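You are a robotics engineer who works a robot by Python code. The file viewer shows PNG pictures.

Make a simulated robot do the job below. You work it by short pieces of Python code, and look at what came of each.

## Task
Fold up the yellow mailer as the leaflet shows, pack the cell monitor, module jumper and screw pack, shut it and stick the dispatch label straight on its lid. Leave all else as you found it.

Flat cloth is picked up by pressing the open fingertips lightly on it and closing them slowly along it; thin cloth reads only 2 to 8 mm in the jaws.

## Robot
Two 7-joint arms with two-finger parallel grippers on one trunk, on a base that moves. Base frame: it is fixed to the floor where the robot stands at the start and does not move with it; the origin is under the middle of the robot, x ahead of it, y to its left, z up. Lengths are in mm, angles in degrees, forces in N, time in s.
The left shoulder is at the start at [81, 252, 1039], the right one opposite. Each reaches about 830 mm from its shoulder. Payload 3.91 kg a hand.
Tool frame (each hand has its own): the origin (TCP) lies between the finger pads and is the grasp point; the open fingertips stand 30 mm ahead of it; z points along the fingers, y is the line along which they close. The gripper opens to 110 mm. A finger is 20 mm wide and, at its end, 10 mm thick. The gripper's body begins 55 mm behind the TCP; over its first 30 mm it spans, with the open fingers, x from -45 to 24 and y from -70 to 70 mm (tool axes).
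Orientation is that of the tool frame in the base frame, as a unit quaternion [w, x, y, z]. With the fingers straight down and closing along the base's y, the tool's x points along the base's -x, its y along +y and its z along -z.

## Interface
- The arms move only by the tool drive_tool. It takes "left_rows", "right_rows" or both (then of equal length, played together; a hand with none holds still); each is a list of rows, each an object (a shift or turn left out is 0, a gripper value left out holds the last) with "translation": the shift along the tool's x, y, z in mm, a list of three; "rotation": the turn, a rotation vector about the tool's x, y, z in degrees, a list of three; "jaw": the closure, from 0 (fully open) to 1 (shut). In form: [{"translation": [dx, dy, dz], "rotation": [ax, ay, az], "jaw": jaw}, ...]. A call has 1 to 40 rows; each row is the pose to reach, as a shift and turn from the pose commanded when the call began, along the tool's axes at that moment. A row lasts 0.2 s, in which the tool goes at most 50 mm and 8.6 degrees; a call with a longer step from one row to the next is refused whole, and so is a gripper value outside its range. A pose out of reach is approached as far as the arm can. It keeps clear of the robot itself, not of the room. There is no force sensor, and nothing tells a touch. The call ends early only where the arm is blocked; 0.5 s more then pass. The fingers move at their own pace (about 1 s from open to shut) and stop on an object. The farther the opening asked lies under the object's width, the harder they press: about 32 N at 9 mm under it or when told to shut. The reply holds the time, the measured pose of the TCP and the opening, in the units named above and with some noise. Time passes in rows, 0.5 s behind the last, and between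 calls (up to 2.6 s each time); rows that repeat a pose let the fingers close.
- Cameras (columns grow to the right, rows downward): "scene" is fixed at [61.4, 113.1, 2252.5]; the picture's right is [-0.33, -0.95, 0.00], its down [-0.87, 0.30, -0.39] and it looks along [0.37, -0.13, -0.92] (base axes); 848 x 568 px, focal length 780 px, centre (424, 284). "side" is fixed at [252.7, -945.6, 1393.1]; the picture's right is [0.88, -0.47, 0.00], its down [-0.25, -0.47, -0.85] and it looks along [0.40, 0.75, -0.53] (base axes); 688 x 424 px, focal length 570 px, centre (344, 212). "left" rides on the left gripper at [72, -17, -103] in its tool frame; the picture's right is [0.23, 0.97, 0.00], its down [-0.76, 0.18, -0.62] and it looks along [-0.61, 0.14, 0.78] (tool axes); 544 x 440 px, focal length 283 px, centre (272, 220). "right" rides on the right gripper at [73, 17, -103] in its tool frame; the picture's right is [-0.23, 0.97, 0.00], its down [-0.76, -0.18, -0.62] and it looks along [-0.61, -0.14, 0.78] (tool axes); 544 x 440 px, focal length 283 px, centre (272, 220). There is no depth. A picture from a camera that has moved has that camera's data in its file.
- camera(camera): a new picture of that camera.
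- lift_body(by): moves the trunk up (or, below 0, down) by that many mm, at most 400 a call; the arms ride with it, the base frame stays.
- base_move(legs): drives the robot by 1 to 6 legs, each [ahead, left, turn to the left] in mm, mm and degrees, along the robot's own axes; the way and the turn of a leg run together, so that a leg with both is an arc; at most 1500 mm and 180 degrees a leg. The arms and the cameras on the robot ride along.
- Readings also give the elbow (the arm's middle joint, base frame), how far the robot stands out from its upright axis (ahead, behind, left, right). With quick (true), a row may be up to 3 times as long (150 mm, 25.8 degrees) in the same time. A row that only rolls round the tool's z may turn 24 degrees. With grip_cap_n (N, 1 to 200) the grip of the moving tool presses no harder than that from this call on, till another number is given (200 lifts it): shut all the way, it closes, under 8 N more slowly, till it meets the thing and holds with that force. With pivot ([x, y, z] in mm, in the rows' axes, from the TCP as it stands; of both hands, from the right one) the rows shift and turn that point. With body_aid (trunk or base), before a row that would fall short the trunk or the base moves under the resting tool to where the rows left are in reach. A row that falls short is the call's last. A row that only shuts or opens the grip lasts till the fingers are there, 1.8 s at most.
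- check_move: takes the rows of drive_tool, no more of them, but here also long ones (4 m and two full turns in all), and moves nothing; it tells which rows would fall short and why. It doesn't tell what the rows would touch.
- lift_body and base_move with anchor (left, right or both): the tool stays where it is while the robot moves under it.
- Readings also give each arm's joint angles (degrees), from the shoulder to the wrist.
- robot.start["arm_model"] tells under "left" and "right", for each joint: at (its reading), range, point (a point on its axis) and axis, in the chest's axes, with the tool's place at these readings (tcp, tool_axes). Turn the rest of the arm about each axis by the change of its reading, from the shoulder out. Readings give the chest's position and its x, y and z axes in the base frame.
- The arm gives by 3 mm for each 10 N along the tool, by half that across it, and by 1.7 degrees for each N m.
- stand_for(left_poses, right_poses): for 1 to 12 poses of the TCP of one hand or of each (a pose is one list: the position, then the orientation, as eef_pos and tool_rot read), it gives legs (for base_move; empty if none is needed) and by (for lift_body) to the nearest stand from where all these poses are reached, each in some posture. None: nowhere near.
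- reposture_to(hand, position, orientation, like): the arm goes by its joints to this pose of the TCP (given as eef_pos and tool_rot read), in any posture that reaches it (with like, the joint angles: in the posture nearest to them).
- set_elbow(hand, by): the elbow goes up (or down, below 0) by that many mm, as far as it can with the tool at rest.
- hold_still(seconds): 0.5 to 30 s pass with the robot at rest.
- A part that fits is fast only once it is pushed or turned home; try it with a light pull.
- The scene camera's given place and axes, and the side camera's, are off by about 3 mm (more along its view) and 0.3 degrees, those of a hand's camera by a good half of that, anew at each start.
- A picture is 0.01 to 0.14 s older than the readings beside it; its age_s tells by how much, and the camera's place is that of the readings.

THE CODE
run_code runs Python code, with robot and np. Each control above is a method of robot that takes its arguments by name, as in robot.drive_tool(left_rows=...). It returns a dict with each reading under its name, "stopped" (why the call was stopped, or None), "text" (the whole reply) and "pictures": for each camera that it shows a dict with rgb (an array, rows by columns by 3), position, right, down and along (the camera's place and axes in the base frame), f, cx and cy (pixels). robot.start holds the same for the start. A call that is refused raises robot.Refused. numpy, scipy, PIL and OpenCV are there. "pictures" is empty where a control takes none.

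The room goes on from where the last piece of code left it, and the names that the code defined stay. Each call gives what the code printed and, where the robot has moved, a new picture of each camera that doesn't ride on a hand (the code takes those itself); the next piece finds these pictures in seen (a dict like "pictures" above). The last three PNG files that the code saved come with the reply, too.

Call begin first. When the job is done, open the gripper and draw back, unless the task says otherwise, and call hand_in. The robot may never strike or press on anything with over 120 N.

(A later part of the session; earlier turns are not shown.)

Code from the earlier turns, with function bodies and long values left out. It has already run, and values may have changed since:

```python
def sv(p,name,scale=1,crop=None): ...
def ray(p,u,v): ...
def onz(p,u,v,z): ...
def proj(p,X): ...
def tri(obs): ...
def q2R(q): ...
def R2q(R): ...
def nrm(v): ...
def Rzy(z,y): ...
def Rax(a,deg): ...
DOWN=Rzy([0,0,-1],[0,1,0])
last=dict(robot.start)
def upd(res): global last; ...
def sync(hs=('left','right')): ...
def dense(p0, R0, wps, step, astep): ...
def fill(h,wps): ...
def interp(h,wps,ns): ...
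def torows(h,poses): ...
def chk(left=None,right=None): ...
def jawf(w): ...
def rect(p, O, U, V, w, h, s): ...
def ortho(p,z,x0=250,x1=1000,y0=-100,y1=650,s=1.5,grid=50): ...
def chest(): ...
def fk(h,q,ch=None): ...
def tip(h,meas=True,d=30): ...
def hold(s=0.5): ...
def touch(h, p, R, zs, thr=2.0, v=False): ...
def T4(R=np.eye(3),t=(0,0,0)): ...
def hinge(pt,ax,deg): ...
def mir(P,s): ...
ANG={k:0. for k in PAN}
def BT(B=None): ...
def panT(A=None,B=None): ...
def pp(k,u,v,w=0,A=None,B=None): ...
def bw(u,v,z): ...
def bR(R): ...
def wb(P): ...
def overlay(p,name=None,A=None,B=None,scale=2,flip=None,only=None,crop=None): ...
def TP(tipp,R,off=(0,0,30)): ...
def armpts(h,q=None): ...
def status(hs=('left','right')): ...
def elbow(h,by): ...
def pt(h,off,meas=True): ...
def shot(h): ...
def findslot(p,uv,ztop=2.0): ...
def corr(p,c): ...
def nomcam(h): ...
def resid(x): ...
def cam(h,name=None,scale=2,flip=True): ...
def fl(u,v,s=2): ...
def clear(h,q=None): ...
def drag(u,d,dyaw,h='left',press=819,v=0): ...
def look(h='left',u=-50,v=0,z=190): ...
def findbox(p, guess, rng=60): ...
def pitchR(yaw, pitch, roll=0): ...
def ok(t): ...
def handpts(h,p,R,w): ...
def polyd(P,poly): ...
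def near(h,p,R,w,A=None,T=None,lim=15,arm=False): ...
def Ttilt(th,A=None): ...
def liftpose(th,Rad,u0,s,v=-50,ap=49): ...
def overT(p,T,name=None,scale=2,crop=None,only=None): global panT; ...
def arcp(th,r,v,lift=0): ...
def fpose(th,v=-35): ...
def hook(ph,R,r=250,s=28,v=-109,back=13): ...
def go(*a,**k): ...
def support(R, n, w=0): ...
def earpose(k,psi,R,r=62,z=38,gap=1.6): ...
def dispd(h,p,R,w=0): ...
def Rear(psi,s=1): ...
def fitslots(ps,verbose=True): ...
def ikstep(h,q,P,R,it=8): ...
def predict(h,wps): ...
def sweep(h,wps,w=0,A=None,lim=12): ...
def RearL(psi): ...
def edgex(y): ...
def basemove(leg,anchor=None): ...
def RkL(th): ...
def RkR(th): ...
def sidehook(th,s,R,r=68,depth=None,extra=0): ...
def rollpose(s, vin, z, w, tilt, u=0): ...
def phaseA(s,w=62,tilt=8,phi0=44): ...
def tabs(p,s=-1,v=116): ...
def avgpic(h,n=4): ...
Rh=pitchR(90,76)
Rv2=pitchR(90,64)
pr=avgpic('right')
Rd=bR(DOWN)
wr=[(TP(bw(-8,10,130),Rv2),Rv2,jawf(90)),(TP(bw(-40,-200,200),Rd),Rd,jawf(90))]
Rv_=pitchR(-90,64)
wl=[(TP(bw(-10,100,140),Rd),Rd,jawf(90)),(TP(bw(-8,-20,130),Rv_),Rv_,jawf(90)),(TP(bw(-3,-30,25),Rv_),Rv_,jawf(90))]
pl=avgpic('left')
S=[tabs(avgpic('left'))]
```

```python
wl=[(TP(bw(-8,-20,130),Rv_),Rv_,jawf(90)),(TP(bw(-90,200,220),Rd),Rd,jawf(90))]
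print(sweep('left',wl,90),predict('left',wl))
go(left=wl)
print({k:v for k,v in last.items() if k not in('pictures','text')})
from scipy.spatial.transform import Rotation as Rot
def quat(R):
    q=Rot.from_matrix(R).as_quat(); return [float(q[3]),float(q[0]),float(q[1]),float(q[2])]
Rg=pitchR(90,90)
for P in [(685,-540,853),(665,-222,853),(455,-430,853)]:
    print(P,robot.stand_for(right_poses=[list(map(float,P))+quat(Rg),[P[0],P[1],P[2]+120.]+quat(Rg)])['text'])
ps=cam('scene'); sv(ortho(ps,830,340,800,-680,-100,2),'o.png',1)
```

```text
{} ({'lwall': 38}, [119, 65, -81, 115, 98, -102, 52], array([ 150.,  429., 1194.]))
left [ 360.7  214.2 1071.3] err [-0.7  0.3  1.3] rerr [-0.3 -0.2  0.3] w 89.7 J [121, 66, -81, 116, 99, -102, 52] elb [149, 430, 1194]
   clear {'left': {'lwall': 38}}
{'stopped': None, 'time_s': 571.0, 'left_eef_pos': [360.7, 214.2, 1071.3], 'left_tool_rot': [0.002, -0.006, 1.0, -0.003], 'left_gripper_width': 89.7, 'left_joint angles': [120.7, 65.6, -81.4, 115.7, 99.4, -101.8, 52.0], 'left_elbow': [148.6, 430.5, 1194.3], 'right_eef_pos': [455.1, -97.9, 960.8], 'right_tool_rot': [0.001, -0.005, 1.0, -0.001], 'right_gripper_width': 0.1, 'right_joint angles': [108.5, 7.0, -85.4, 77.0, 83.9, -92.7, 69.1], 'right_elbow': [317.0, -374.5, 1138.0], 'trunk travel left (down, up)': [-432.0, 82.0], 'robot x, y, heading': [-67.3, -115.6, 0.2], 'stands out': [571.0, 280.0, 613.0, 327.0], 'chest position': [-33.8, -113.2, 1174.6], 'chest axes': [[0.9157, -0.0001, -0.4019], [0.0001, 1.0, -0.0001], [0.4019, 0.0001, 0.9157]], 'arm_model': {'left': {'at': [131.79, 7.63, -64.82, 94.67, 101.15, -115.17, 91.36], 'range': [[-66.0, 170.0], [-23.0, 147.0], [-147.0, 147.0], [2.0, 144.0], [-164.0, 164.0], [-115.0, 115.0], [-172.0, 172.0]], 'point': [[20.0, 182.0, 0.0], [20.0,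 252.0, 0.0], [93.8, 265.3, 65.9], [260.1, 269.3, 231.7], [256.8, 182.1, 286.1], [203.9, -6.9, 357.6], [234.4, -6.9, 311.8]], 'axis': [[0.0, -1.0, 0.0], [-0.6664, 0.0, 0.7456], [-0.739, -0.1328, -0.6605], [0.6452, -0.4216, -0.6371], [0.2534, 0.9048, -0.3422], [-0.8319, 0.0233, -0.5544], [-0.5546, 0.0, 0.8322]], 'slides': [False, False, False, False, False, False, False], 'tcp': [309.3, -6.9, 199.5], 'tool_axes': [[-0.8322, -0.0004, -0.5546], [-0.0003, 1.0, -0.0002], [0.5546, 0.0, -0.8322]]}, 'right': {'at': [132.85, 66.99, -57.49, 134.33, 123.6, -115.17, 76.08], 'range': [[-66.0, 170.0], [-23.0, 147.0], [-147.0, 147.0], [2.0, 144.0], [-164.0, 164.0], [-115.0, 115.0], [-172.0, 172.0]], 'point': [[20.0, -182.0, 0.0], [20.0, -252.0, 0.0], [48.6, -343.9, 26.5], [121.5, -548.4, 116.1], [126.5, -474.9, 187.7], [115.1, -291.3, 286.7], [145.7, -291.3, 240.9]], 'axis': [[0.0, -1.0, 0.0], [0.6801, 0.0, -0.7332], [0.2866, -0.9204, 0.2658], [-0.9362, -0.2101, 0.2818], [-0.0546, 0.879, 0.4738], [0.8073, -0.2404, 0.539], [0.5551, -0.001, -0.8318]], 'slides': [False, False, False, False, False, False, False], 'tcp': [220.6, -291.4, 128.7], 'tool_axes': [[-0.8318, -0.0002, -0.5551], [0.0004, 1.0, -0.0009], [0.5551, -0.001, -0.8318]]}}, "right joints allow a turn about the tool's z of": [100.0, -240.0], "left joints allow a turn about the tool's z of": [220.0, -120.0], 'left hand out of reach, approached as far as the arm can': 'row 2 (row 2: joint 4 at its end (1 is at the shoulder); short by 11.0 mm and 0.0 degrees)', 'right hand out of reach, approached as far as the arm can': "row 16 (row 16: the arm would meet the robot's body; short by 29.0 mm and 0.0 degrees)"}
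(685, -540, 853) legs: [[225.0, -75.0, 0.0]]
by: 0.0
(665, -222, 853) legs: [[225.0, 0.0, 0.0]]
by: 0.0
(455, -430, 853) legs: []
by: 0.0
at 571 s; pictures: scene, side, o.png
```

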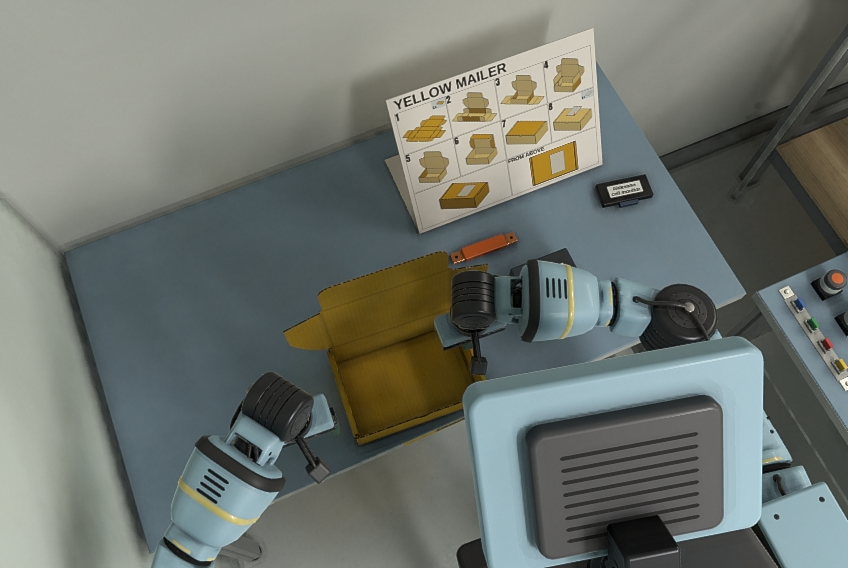

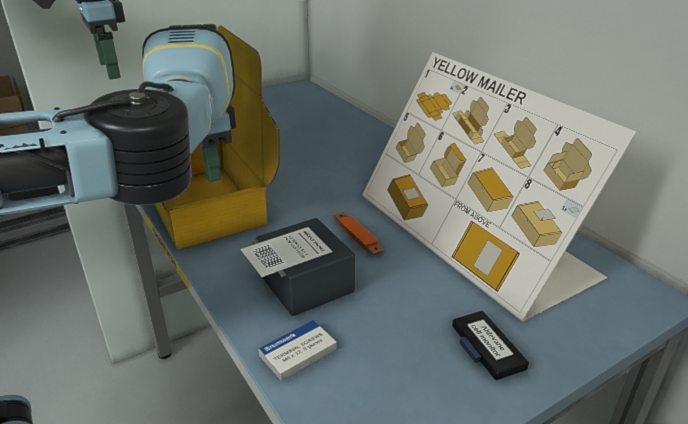

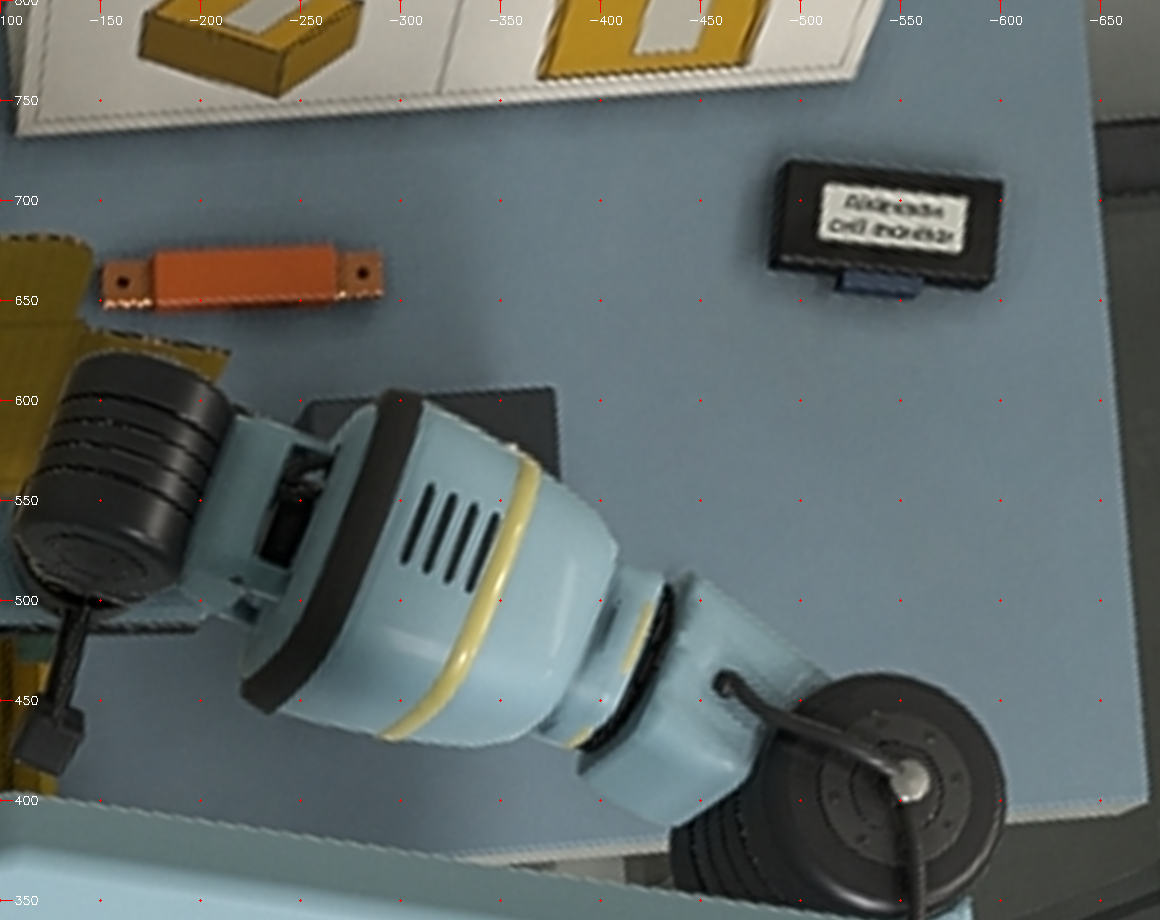

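```python
Rl=pitchR(-90,75)
wl=[(np.array([280,190,1020.]),Rl,jawf(90))]
print(sweep('left',wl,90),predict('left',wl),chk(left=wl))
go(left=wl)
pl=cam('left','l.png')
sv(ortho(pl,0,-100,900,-700,500,0.8),'o.png',1)
```

```text
{} ({'lwall': 38}, [111, 80, -79, 132, 104, -84, -37], array([  69.,  462., 1168.])) every row is in reach
left [ 278.9  188.3 1020.9] err [-1.1 -1.7  0.9] rerr [-0.  -0.4 -0.1] w 89.7 J [111, 81, -79, 133, 104, -84, -37] elb [69, 462, 1169]
   clear {'left': {}}
at 574 s; pictures: scene, side, l.png, o.png
```

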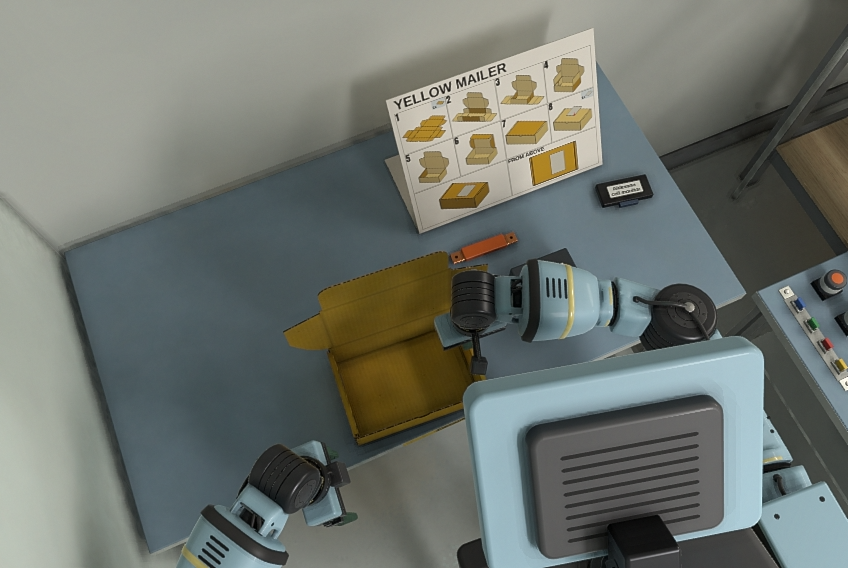

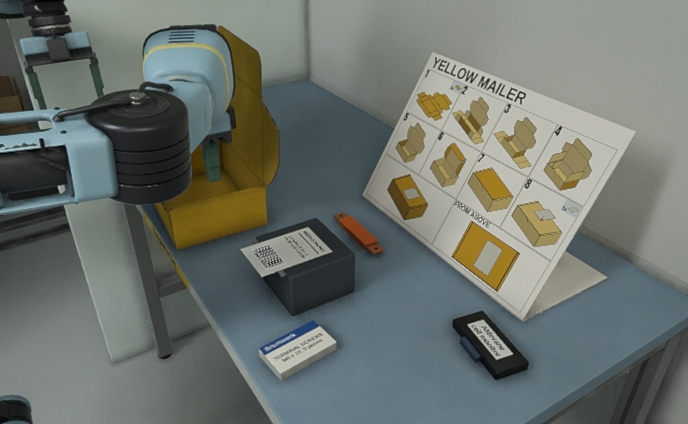

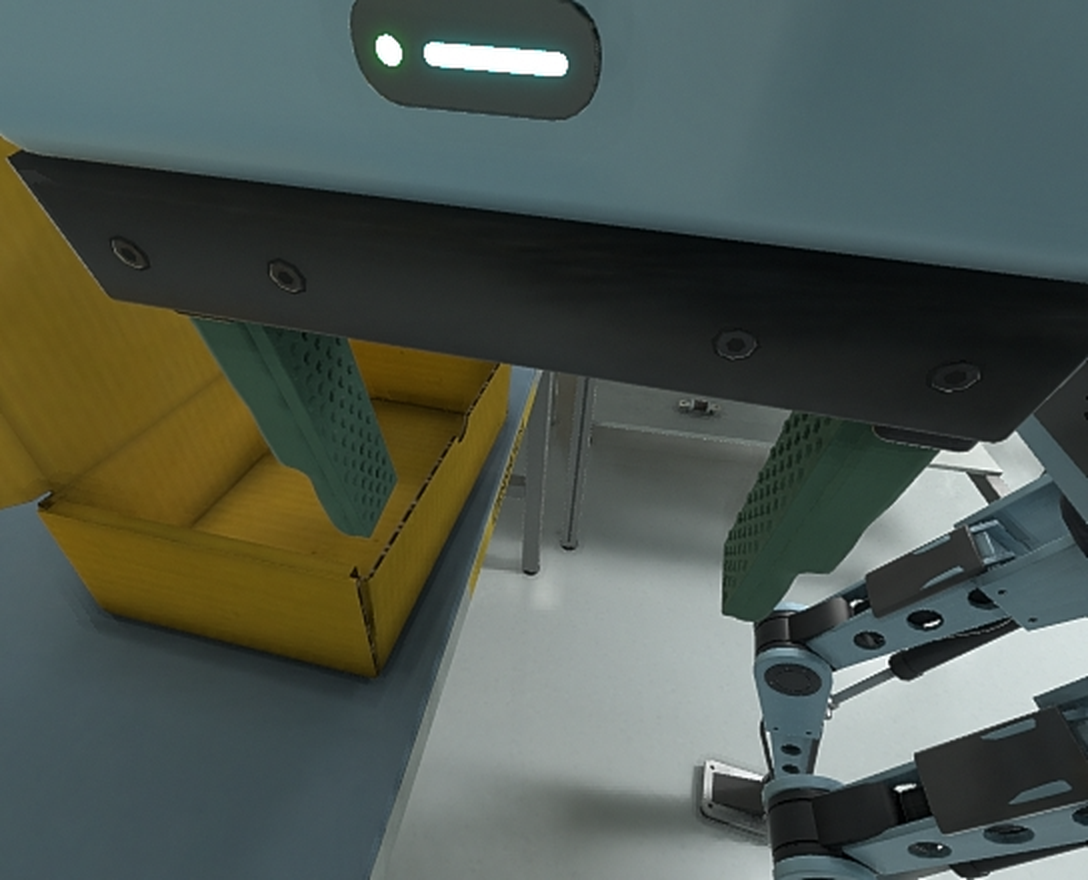

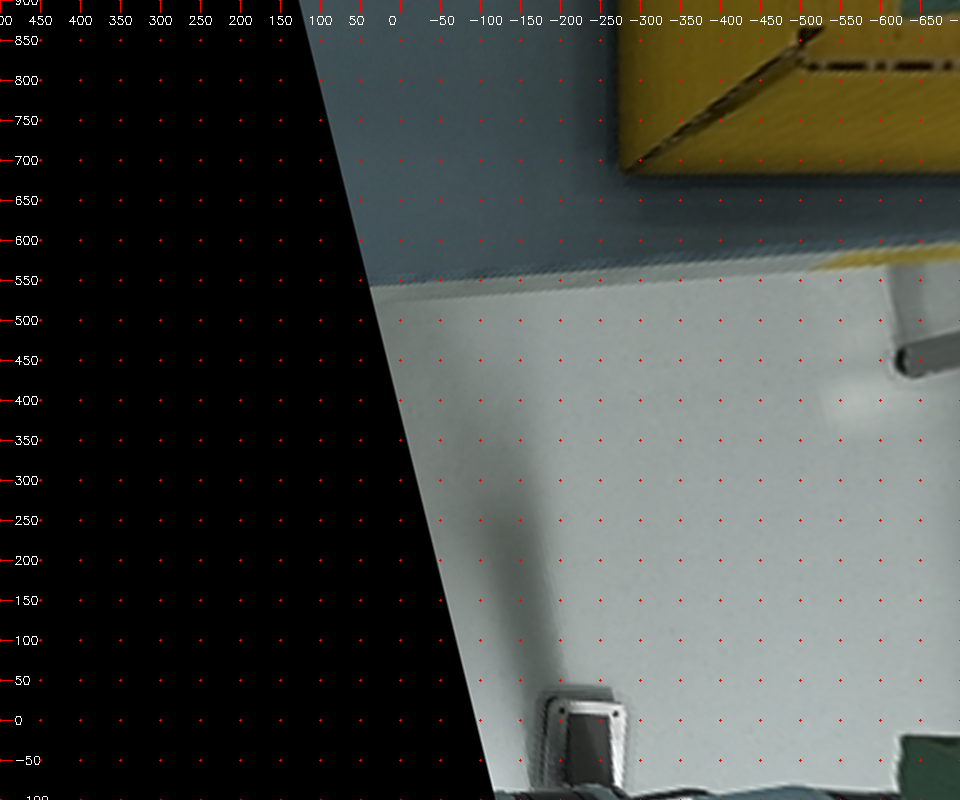

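```python
Rp=pitchR(-20,35)
wl=[(np.array([270,240,960.]),Rp,jawf(60))]
print(sweep('left',wl,90),predict('left',wl),chk(left=wl))
```

```text
{} ({}, [113, 114, -117, 144, 31, -27, 43], array([-128.,  453., 1155.])) left hand would fall short: row 1 (row 1: joint 4 at its end (1 is at the shoulder); short by 34.0 mm and 35.0 degrees; the last pose is in reach with the trunk moved by 50.0 mm; with body_aid the robot looks for a place from which the rows are in reach)
at 574 s; pictures: scene, side
```

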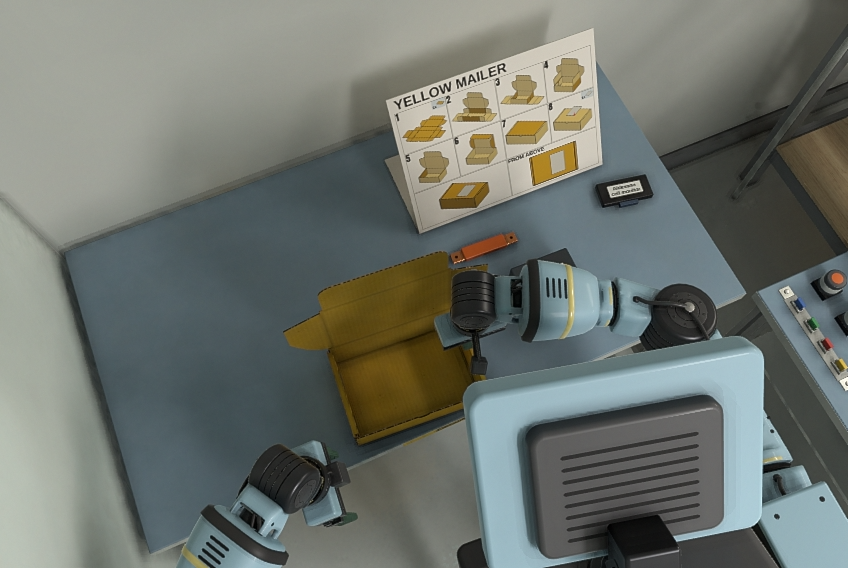

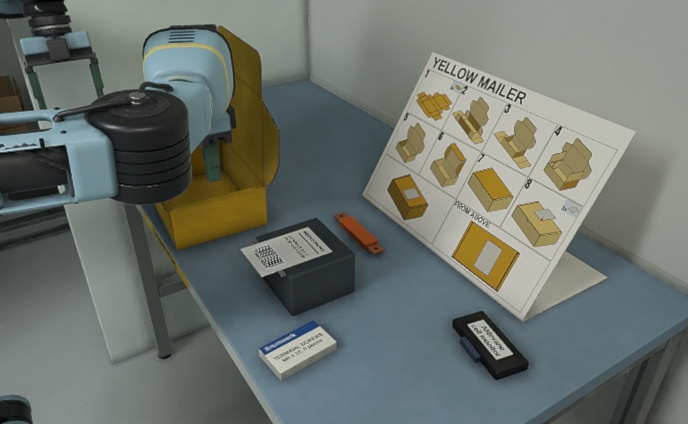

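```python
elbow('left',-200)
Rg=pitchR(90,90)
wr=[(TP(bw(-20,-140,140),Rd),Rd,jawf(90)),(np.array([400,-400,1010.]),Rg,jawf(90))]
print(sweep('right',wr,90),predict('right',wr),chk(right=wr))
go(right=wr)
```

```text
left [ 278.7  188.4 1020.4] err [-1.3 -1.6  0.4] rerr [-0.1 -0.3  0.1] w 89.7 J [53, 57, -8, 133, 94, -114, -32] elb [103, 417, 1021]
   clear {'left': {}}
{} ({}, [111, 56, -80, 110, 91, -97, -37], array([ 193., -626., 1160.])) every row is in reach
right [ 398.1 -400.2 1010.1] err [-1.9 -0.2  0.1] rerr [0.2 0.  0.1] w 89.8 J [110, 57, -79, 110, 91, -98, -37] elb [192, -629, 1159]
   clear {'right': {}}
at 580 s; pictures: scene, side
```

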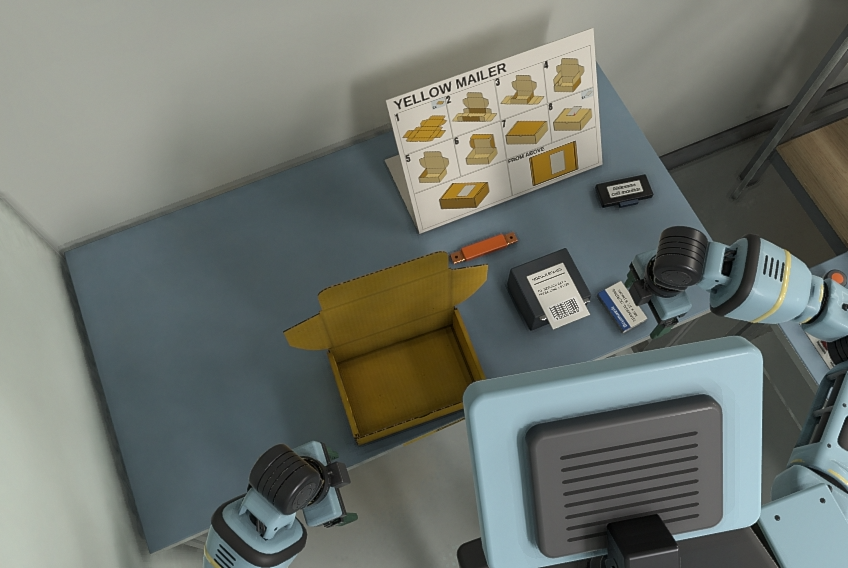

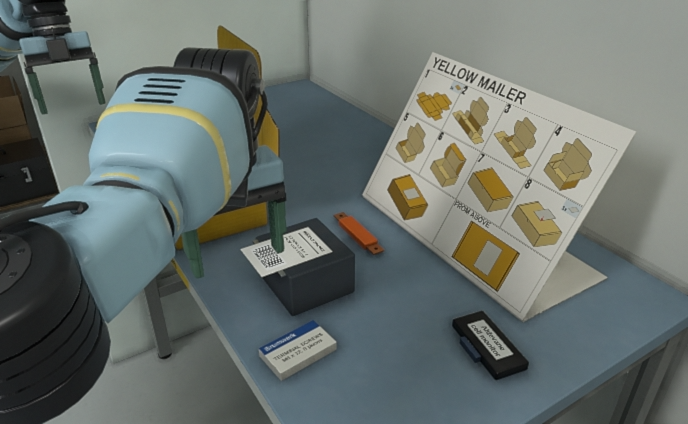

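```python
pA=cam('right','a.png')
basemove([160,0,0])
Rg=pitchR(90,90)
wr=[(np.array([660,-520,960.]),Rg,jawf(90))]
print(predict('right',wr),chk(right=wr))
```

```text
None [90.6, -111.9, -0.1] [528.0, 280.0, 610.0, 586.0]
left [ 439.6  187.4 1019.6] err [0. 0. 0.] rerr [0. 0. 0.] w 89.7 J [54, 57, -8, 133, 94, -115, -32] elb [266, 416, 1022]
right [ 558.3 -400.  1010.5] err [0. 0. 0.] rerr [0. 0. 0.] w 89.8 J [110, 57, -79, 110, 91, -98, -37] elb [356, -628, 1159]
   clear {'left': {'lwall': 52}, 'right': {}}
({}, [107, 54, -81, 78, 85, -92, -67], array([ 367., -616., 1142.])) every row is in reach
at 582 s; pictures: scene, side, a.png
```

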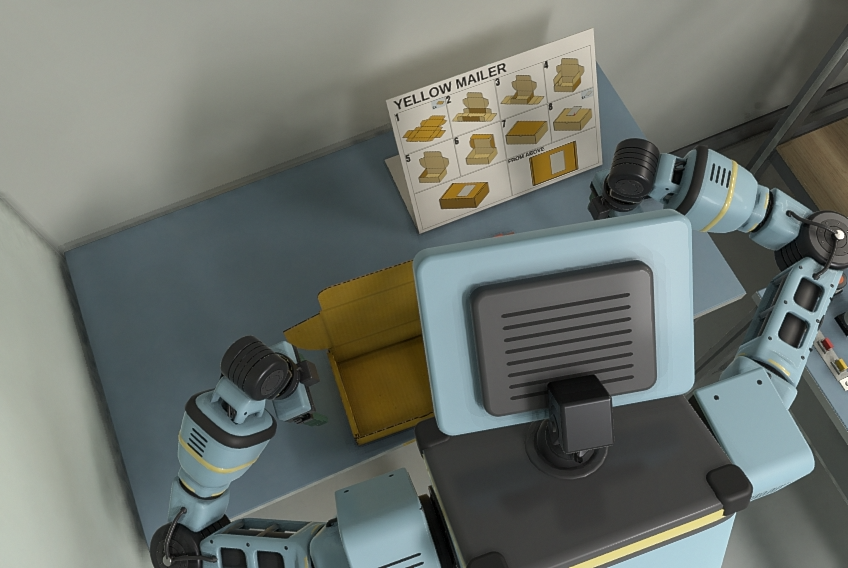

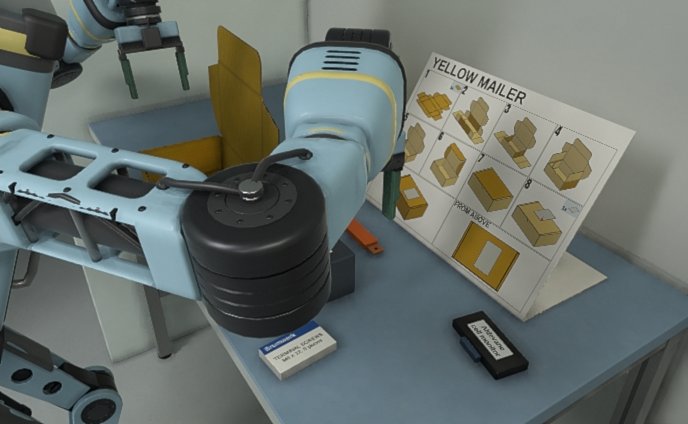

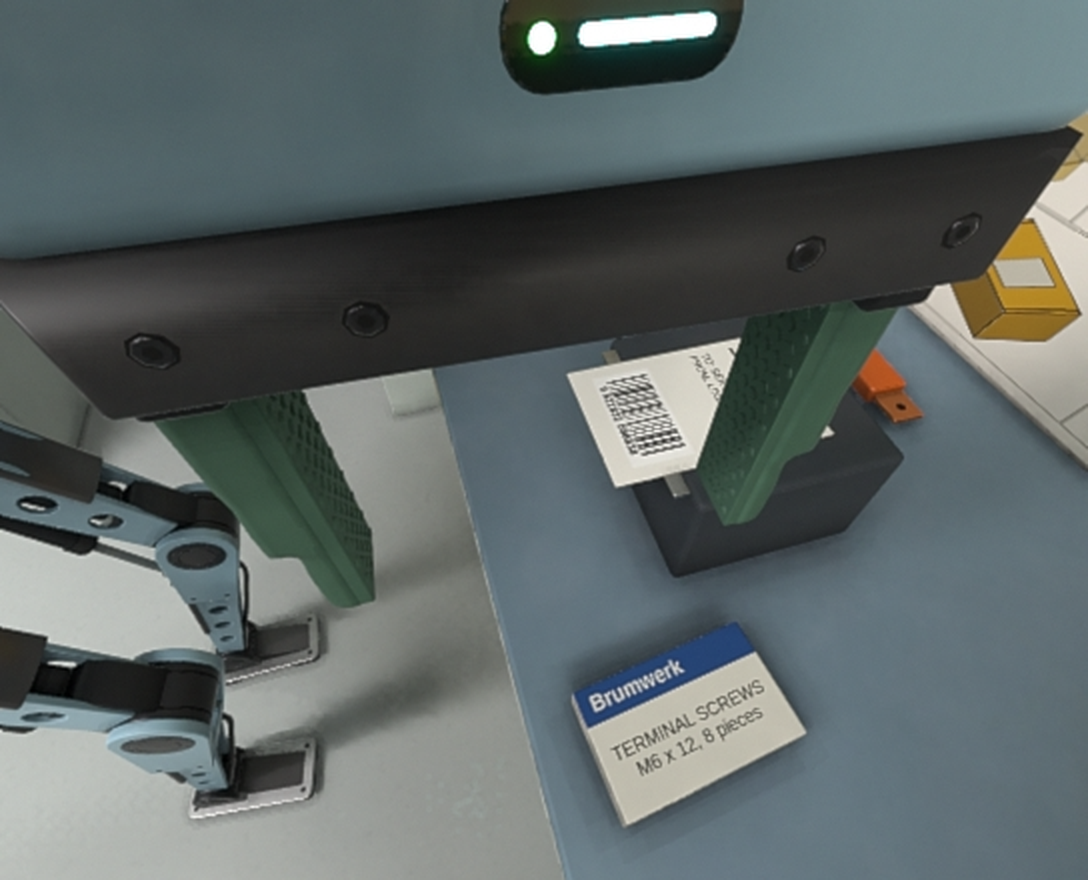

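```python
go(right=[(np.array([660,-500,960.]),Rg,jawf(100))])
p1=cam('right','a.png')
go(right=[(np.array([680,-545,920.]),Rg,jawf(100))])
p2=cam('right','b.png')
sv(np.hstack([ortho(p,838,630,750,-620,-470,4) for p in(p1,p2)]),'o.png',1)
```

```text
right [ 661.5 -501.3  961. ] err [ 1.5 -1.3  1. ] rerr [ 0.2  0.2 -0.1] w 100.2 J [106, 52, -80, 79, 84, -93, -64] elb [374, -609, 1139]
   clear {'right': {}}
right [ 680.7 -546.9  920.1] err [ 0.7 -1.9  0.1] rerr [ 0.1  0.1 -0.1] w 100.2 J [104, 51, -82, 67, 84, -88, -74] elb [380, -603, 1128]
   clear {'right': {'leaf': 56}}
at 584 s; pictures: scene, side, a.png, b.png, o.png
```

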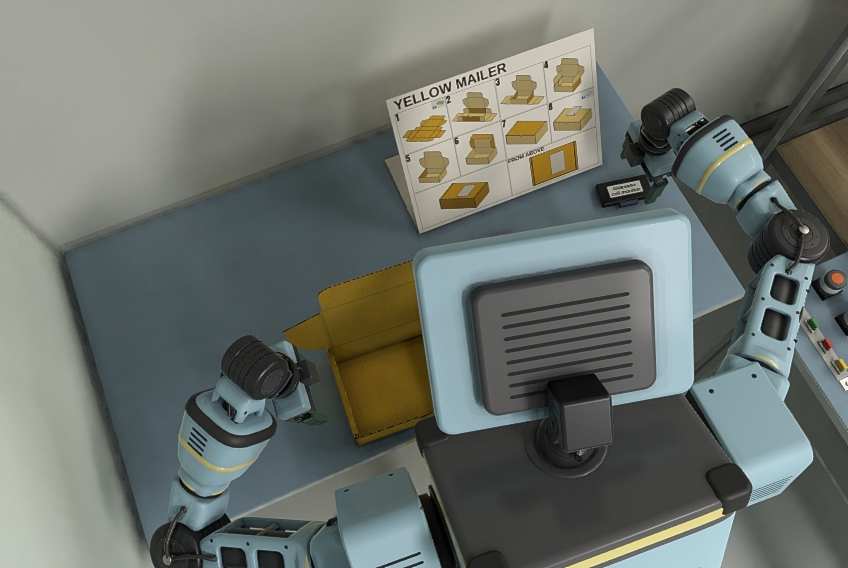

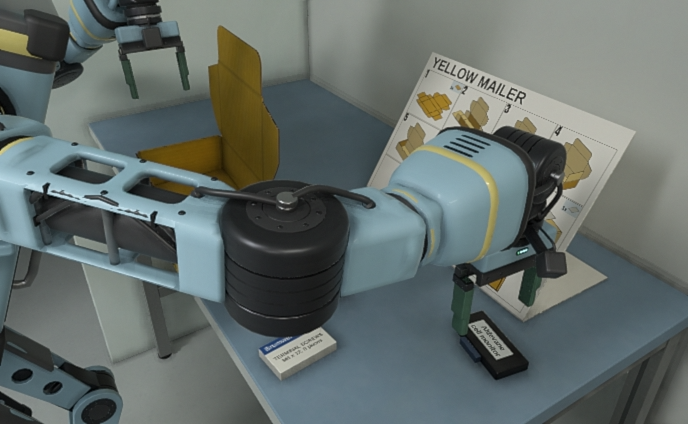

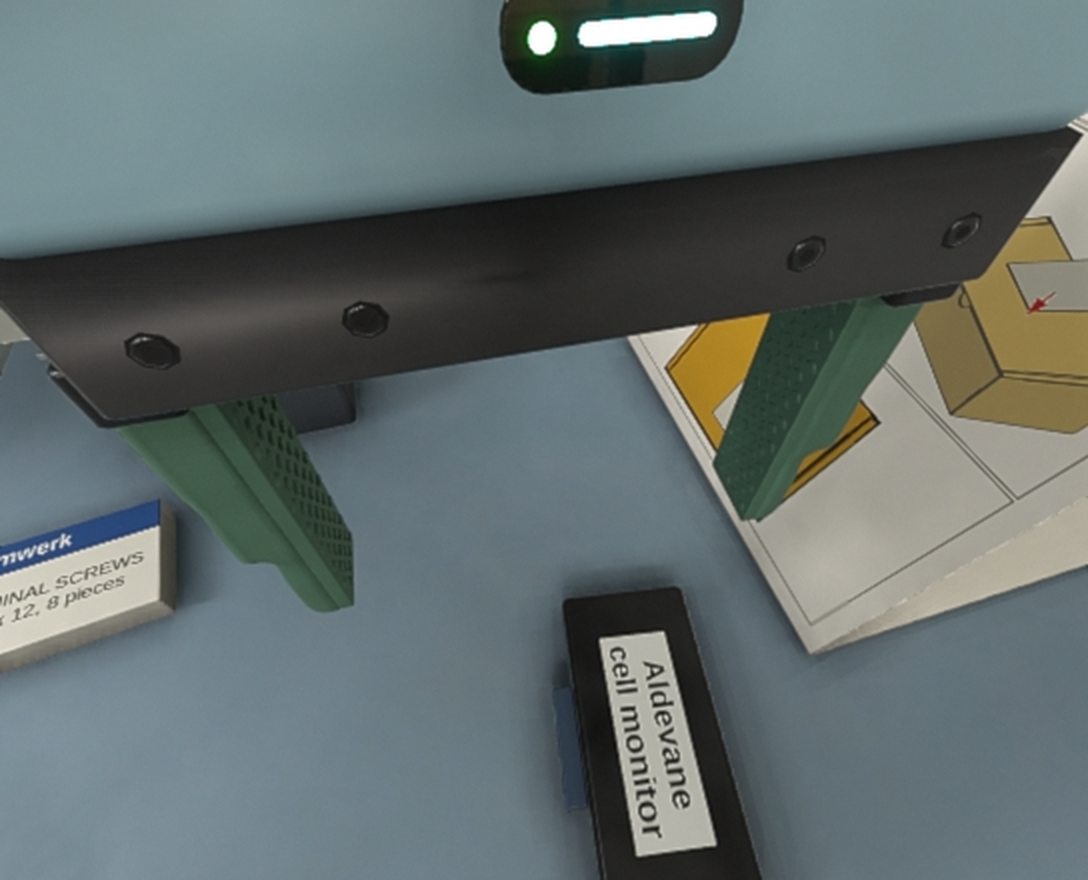

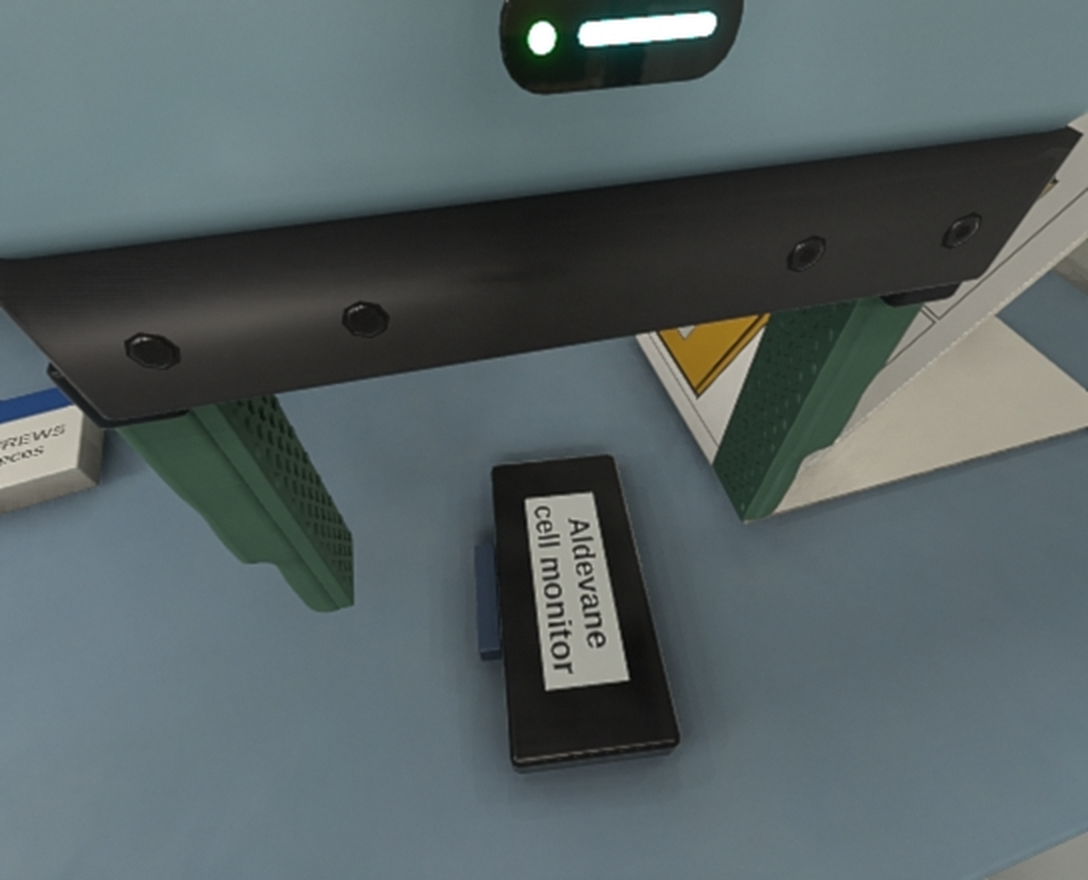

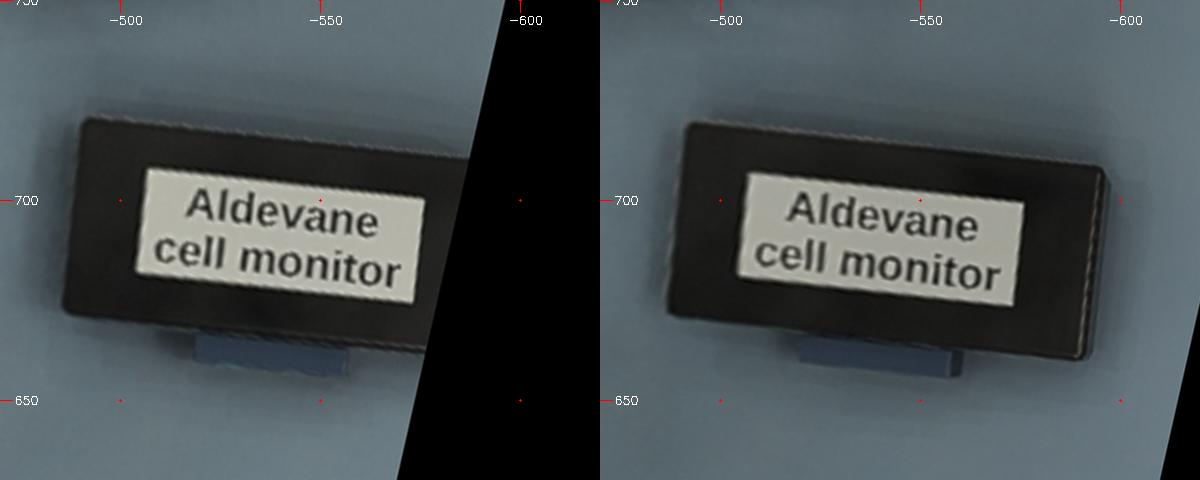

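```python
Rm=pitchR(83.5,90)
G=np.array([686.6,-572.8,823.5])
wr=[(TP(G+[0,0,40],Rm),Rm,jawf(68)),(TP(G,Rm),Rm,jawf(68))]
print(predict('right',wr),chk(right=wr))
go(right=wr[:1]); hold(0.5); cam('right','a.png')
go(right=wr[1:],step=10)
go(right=[(None,None,1.0)],grip_cap_n=18); hold(0.7); status(['right'])
go(right=[(TP(G+[0,0,30],Rm),Rm,None)],step=10)
cam('right','b.png')
```

```text
({'leaf': 17}, [98, 48, -83, 57, 84, -80, -75], array([ 384., -592., 1100.])) every row is in reach
right [ 687.  -573.6  892.4] err [ 0.4 -0.8 -1.1] rerr [0.  0.2 0.4] w 67.8 J [101, 49, -82, 60, 84, -85, -74] elb [383, -596, 1116]
   clear {'right': {'leaf': 36}}
right [ 688.5 -573.   853.4] err [ 1.9 -0.2 -0.1] rerr [0.1 0.1 0.4] w 67.8 J [97, 47, -82, 56, 83, -81, -76] elb [386, -589, 1096]
   clear {'right': {'leaf': 16}}
right [ 688.7 -573.   853.3] err [ 2.1 -0.2 -0.2] rerr [ 0.1  0.1 -0.1] w 51.8 J [97, 47, -81, 56, 83, -81, -75] elb [386, -589, 1096]
   clear {'right': {'leaf': 16}}
right [ 688.7 -573.   853.3] err [ 2.1 -0.2 -0.2] rerr [ 0.1  0.1 -0.1] w 51.3 J [97, 47, -81, 56, 83, -81, -75] elb [386, -589, 1096]
   clear {'right': {'leaf': 17}}
right [ 688.3 -572.4  884.6] err [1.7 0.4 1.1] rerr [ 0.   0.2 -0.1] w 51.3 J [101, 49, -83, 59, 84, -83, -74] elb [382, -595, 1112]
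   clear {'right': {'leaf': 30}}
at 589 s; pictures: scene, side, a.png, b.png
```

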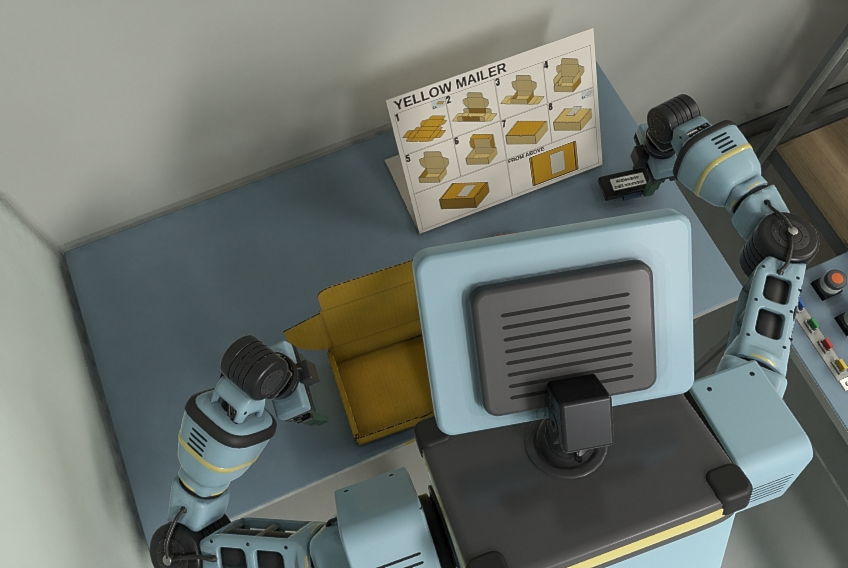

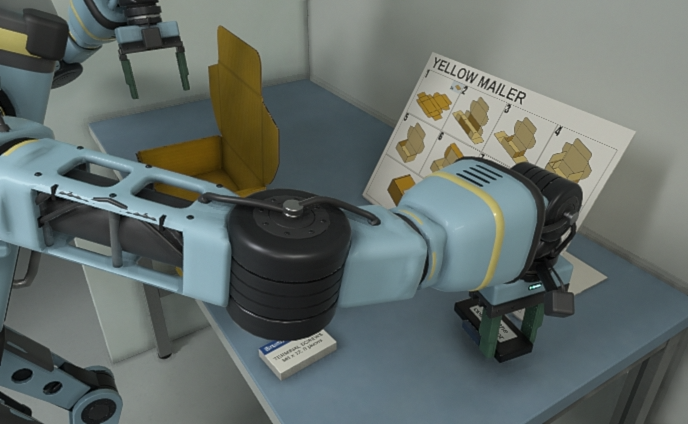

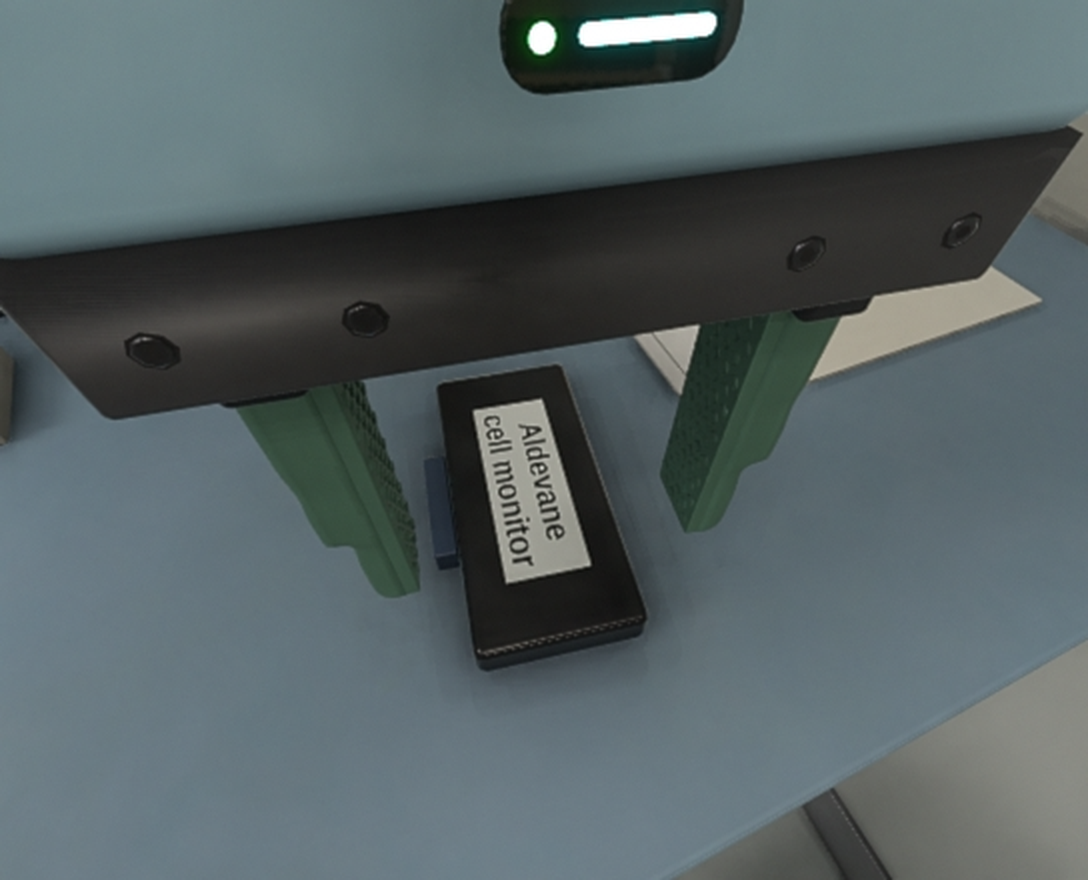

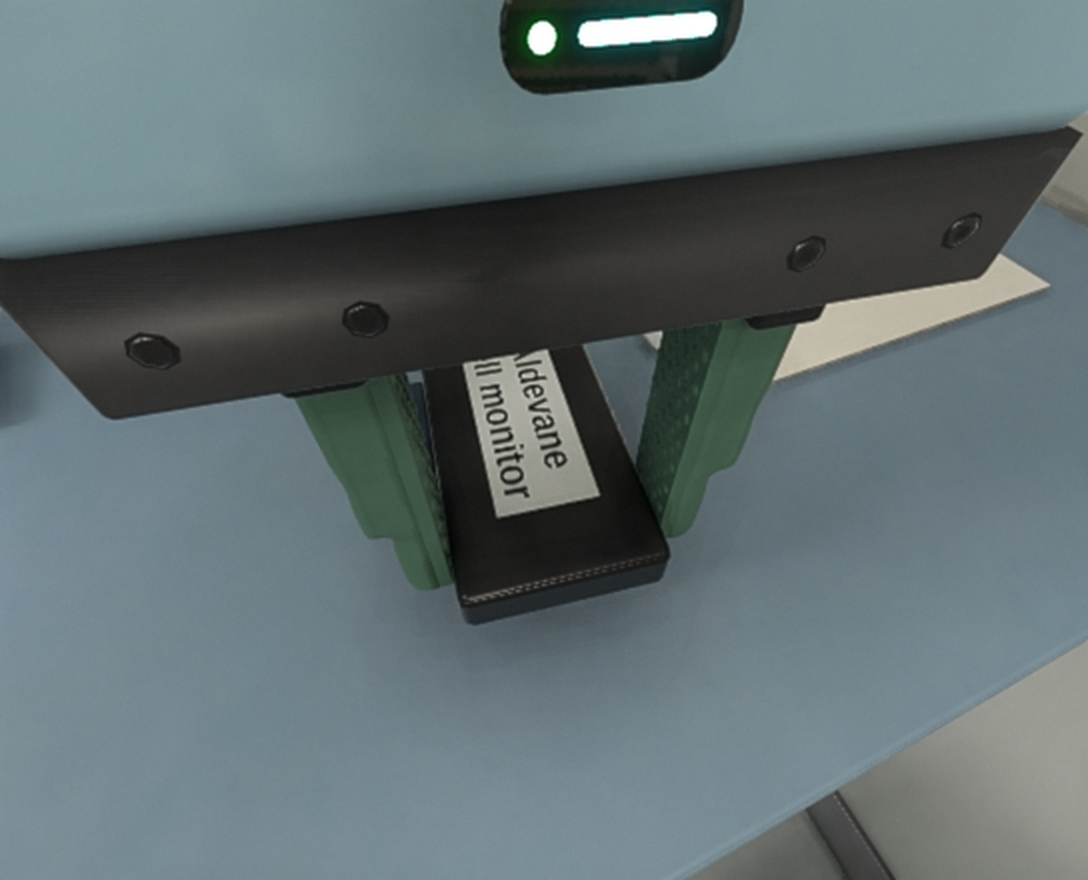

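```python
Rg=pitchR(90,90)
wr=[(TP([660,-572,945],Rm),Rm,None),(TP([450,-400,950],Rg),Rg,None),(TP(bw(-10,-120,125),Rg),Rg,None),(TP(bw(0,6,115),Rg),Rg,None)]
wd=[(TP(bw(9,6,50),Rg),Rg,None),(TP(bw(9,6,5),Rg),Rg,None)]
print(sweep('right',wr+wd,52),predict('right',wr+wd),chk(right=wr+wd))
go(right=wr,step=28)
pr=cam('right'); overlay(pr,'r.png'); pl=cam('left'); overlay(pl,'l.png')
```

```text
{'body-lid': 10, 'fing-base': 4} ({'leaf': 52}, [99, -9, -96, 85, 76, -85, 5], array([ 460., -286., 1078.])) every row is in reach
right [452.8  20.4 964.6] err [-0.  -0.1 -0.4] rerr [ 0.1 -0.1  0.1] w 51.3 J [108, -8, -86, 91, 84, -95, 9] elb [472, -287, 1132]
   clear {'right': {}}
at 596 s; pictures: scene, side, r.png, l.png
```

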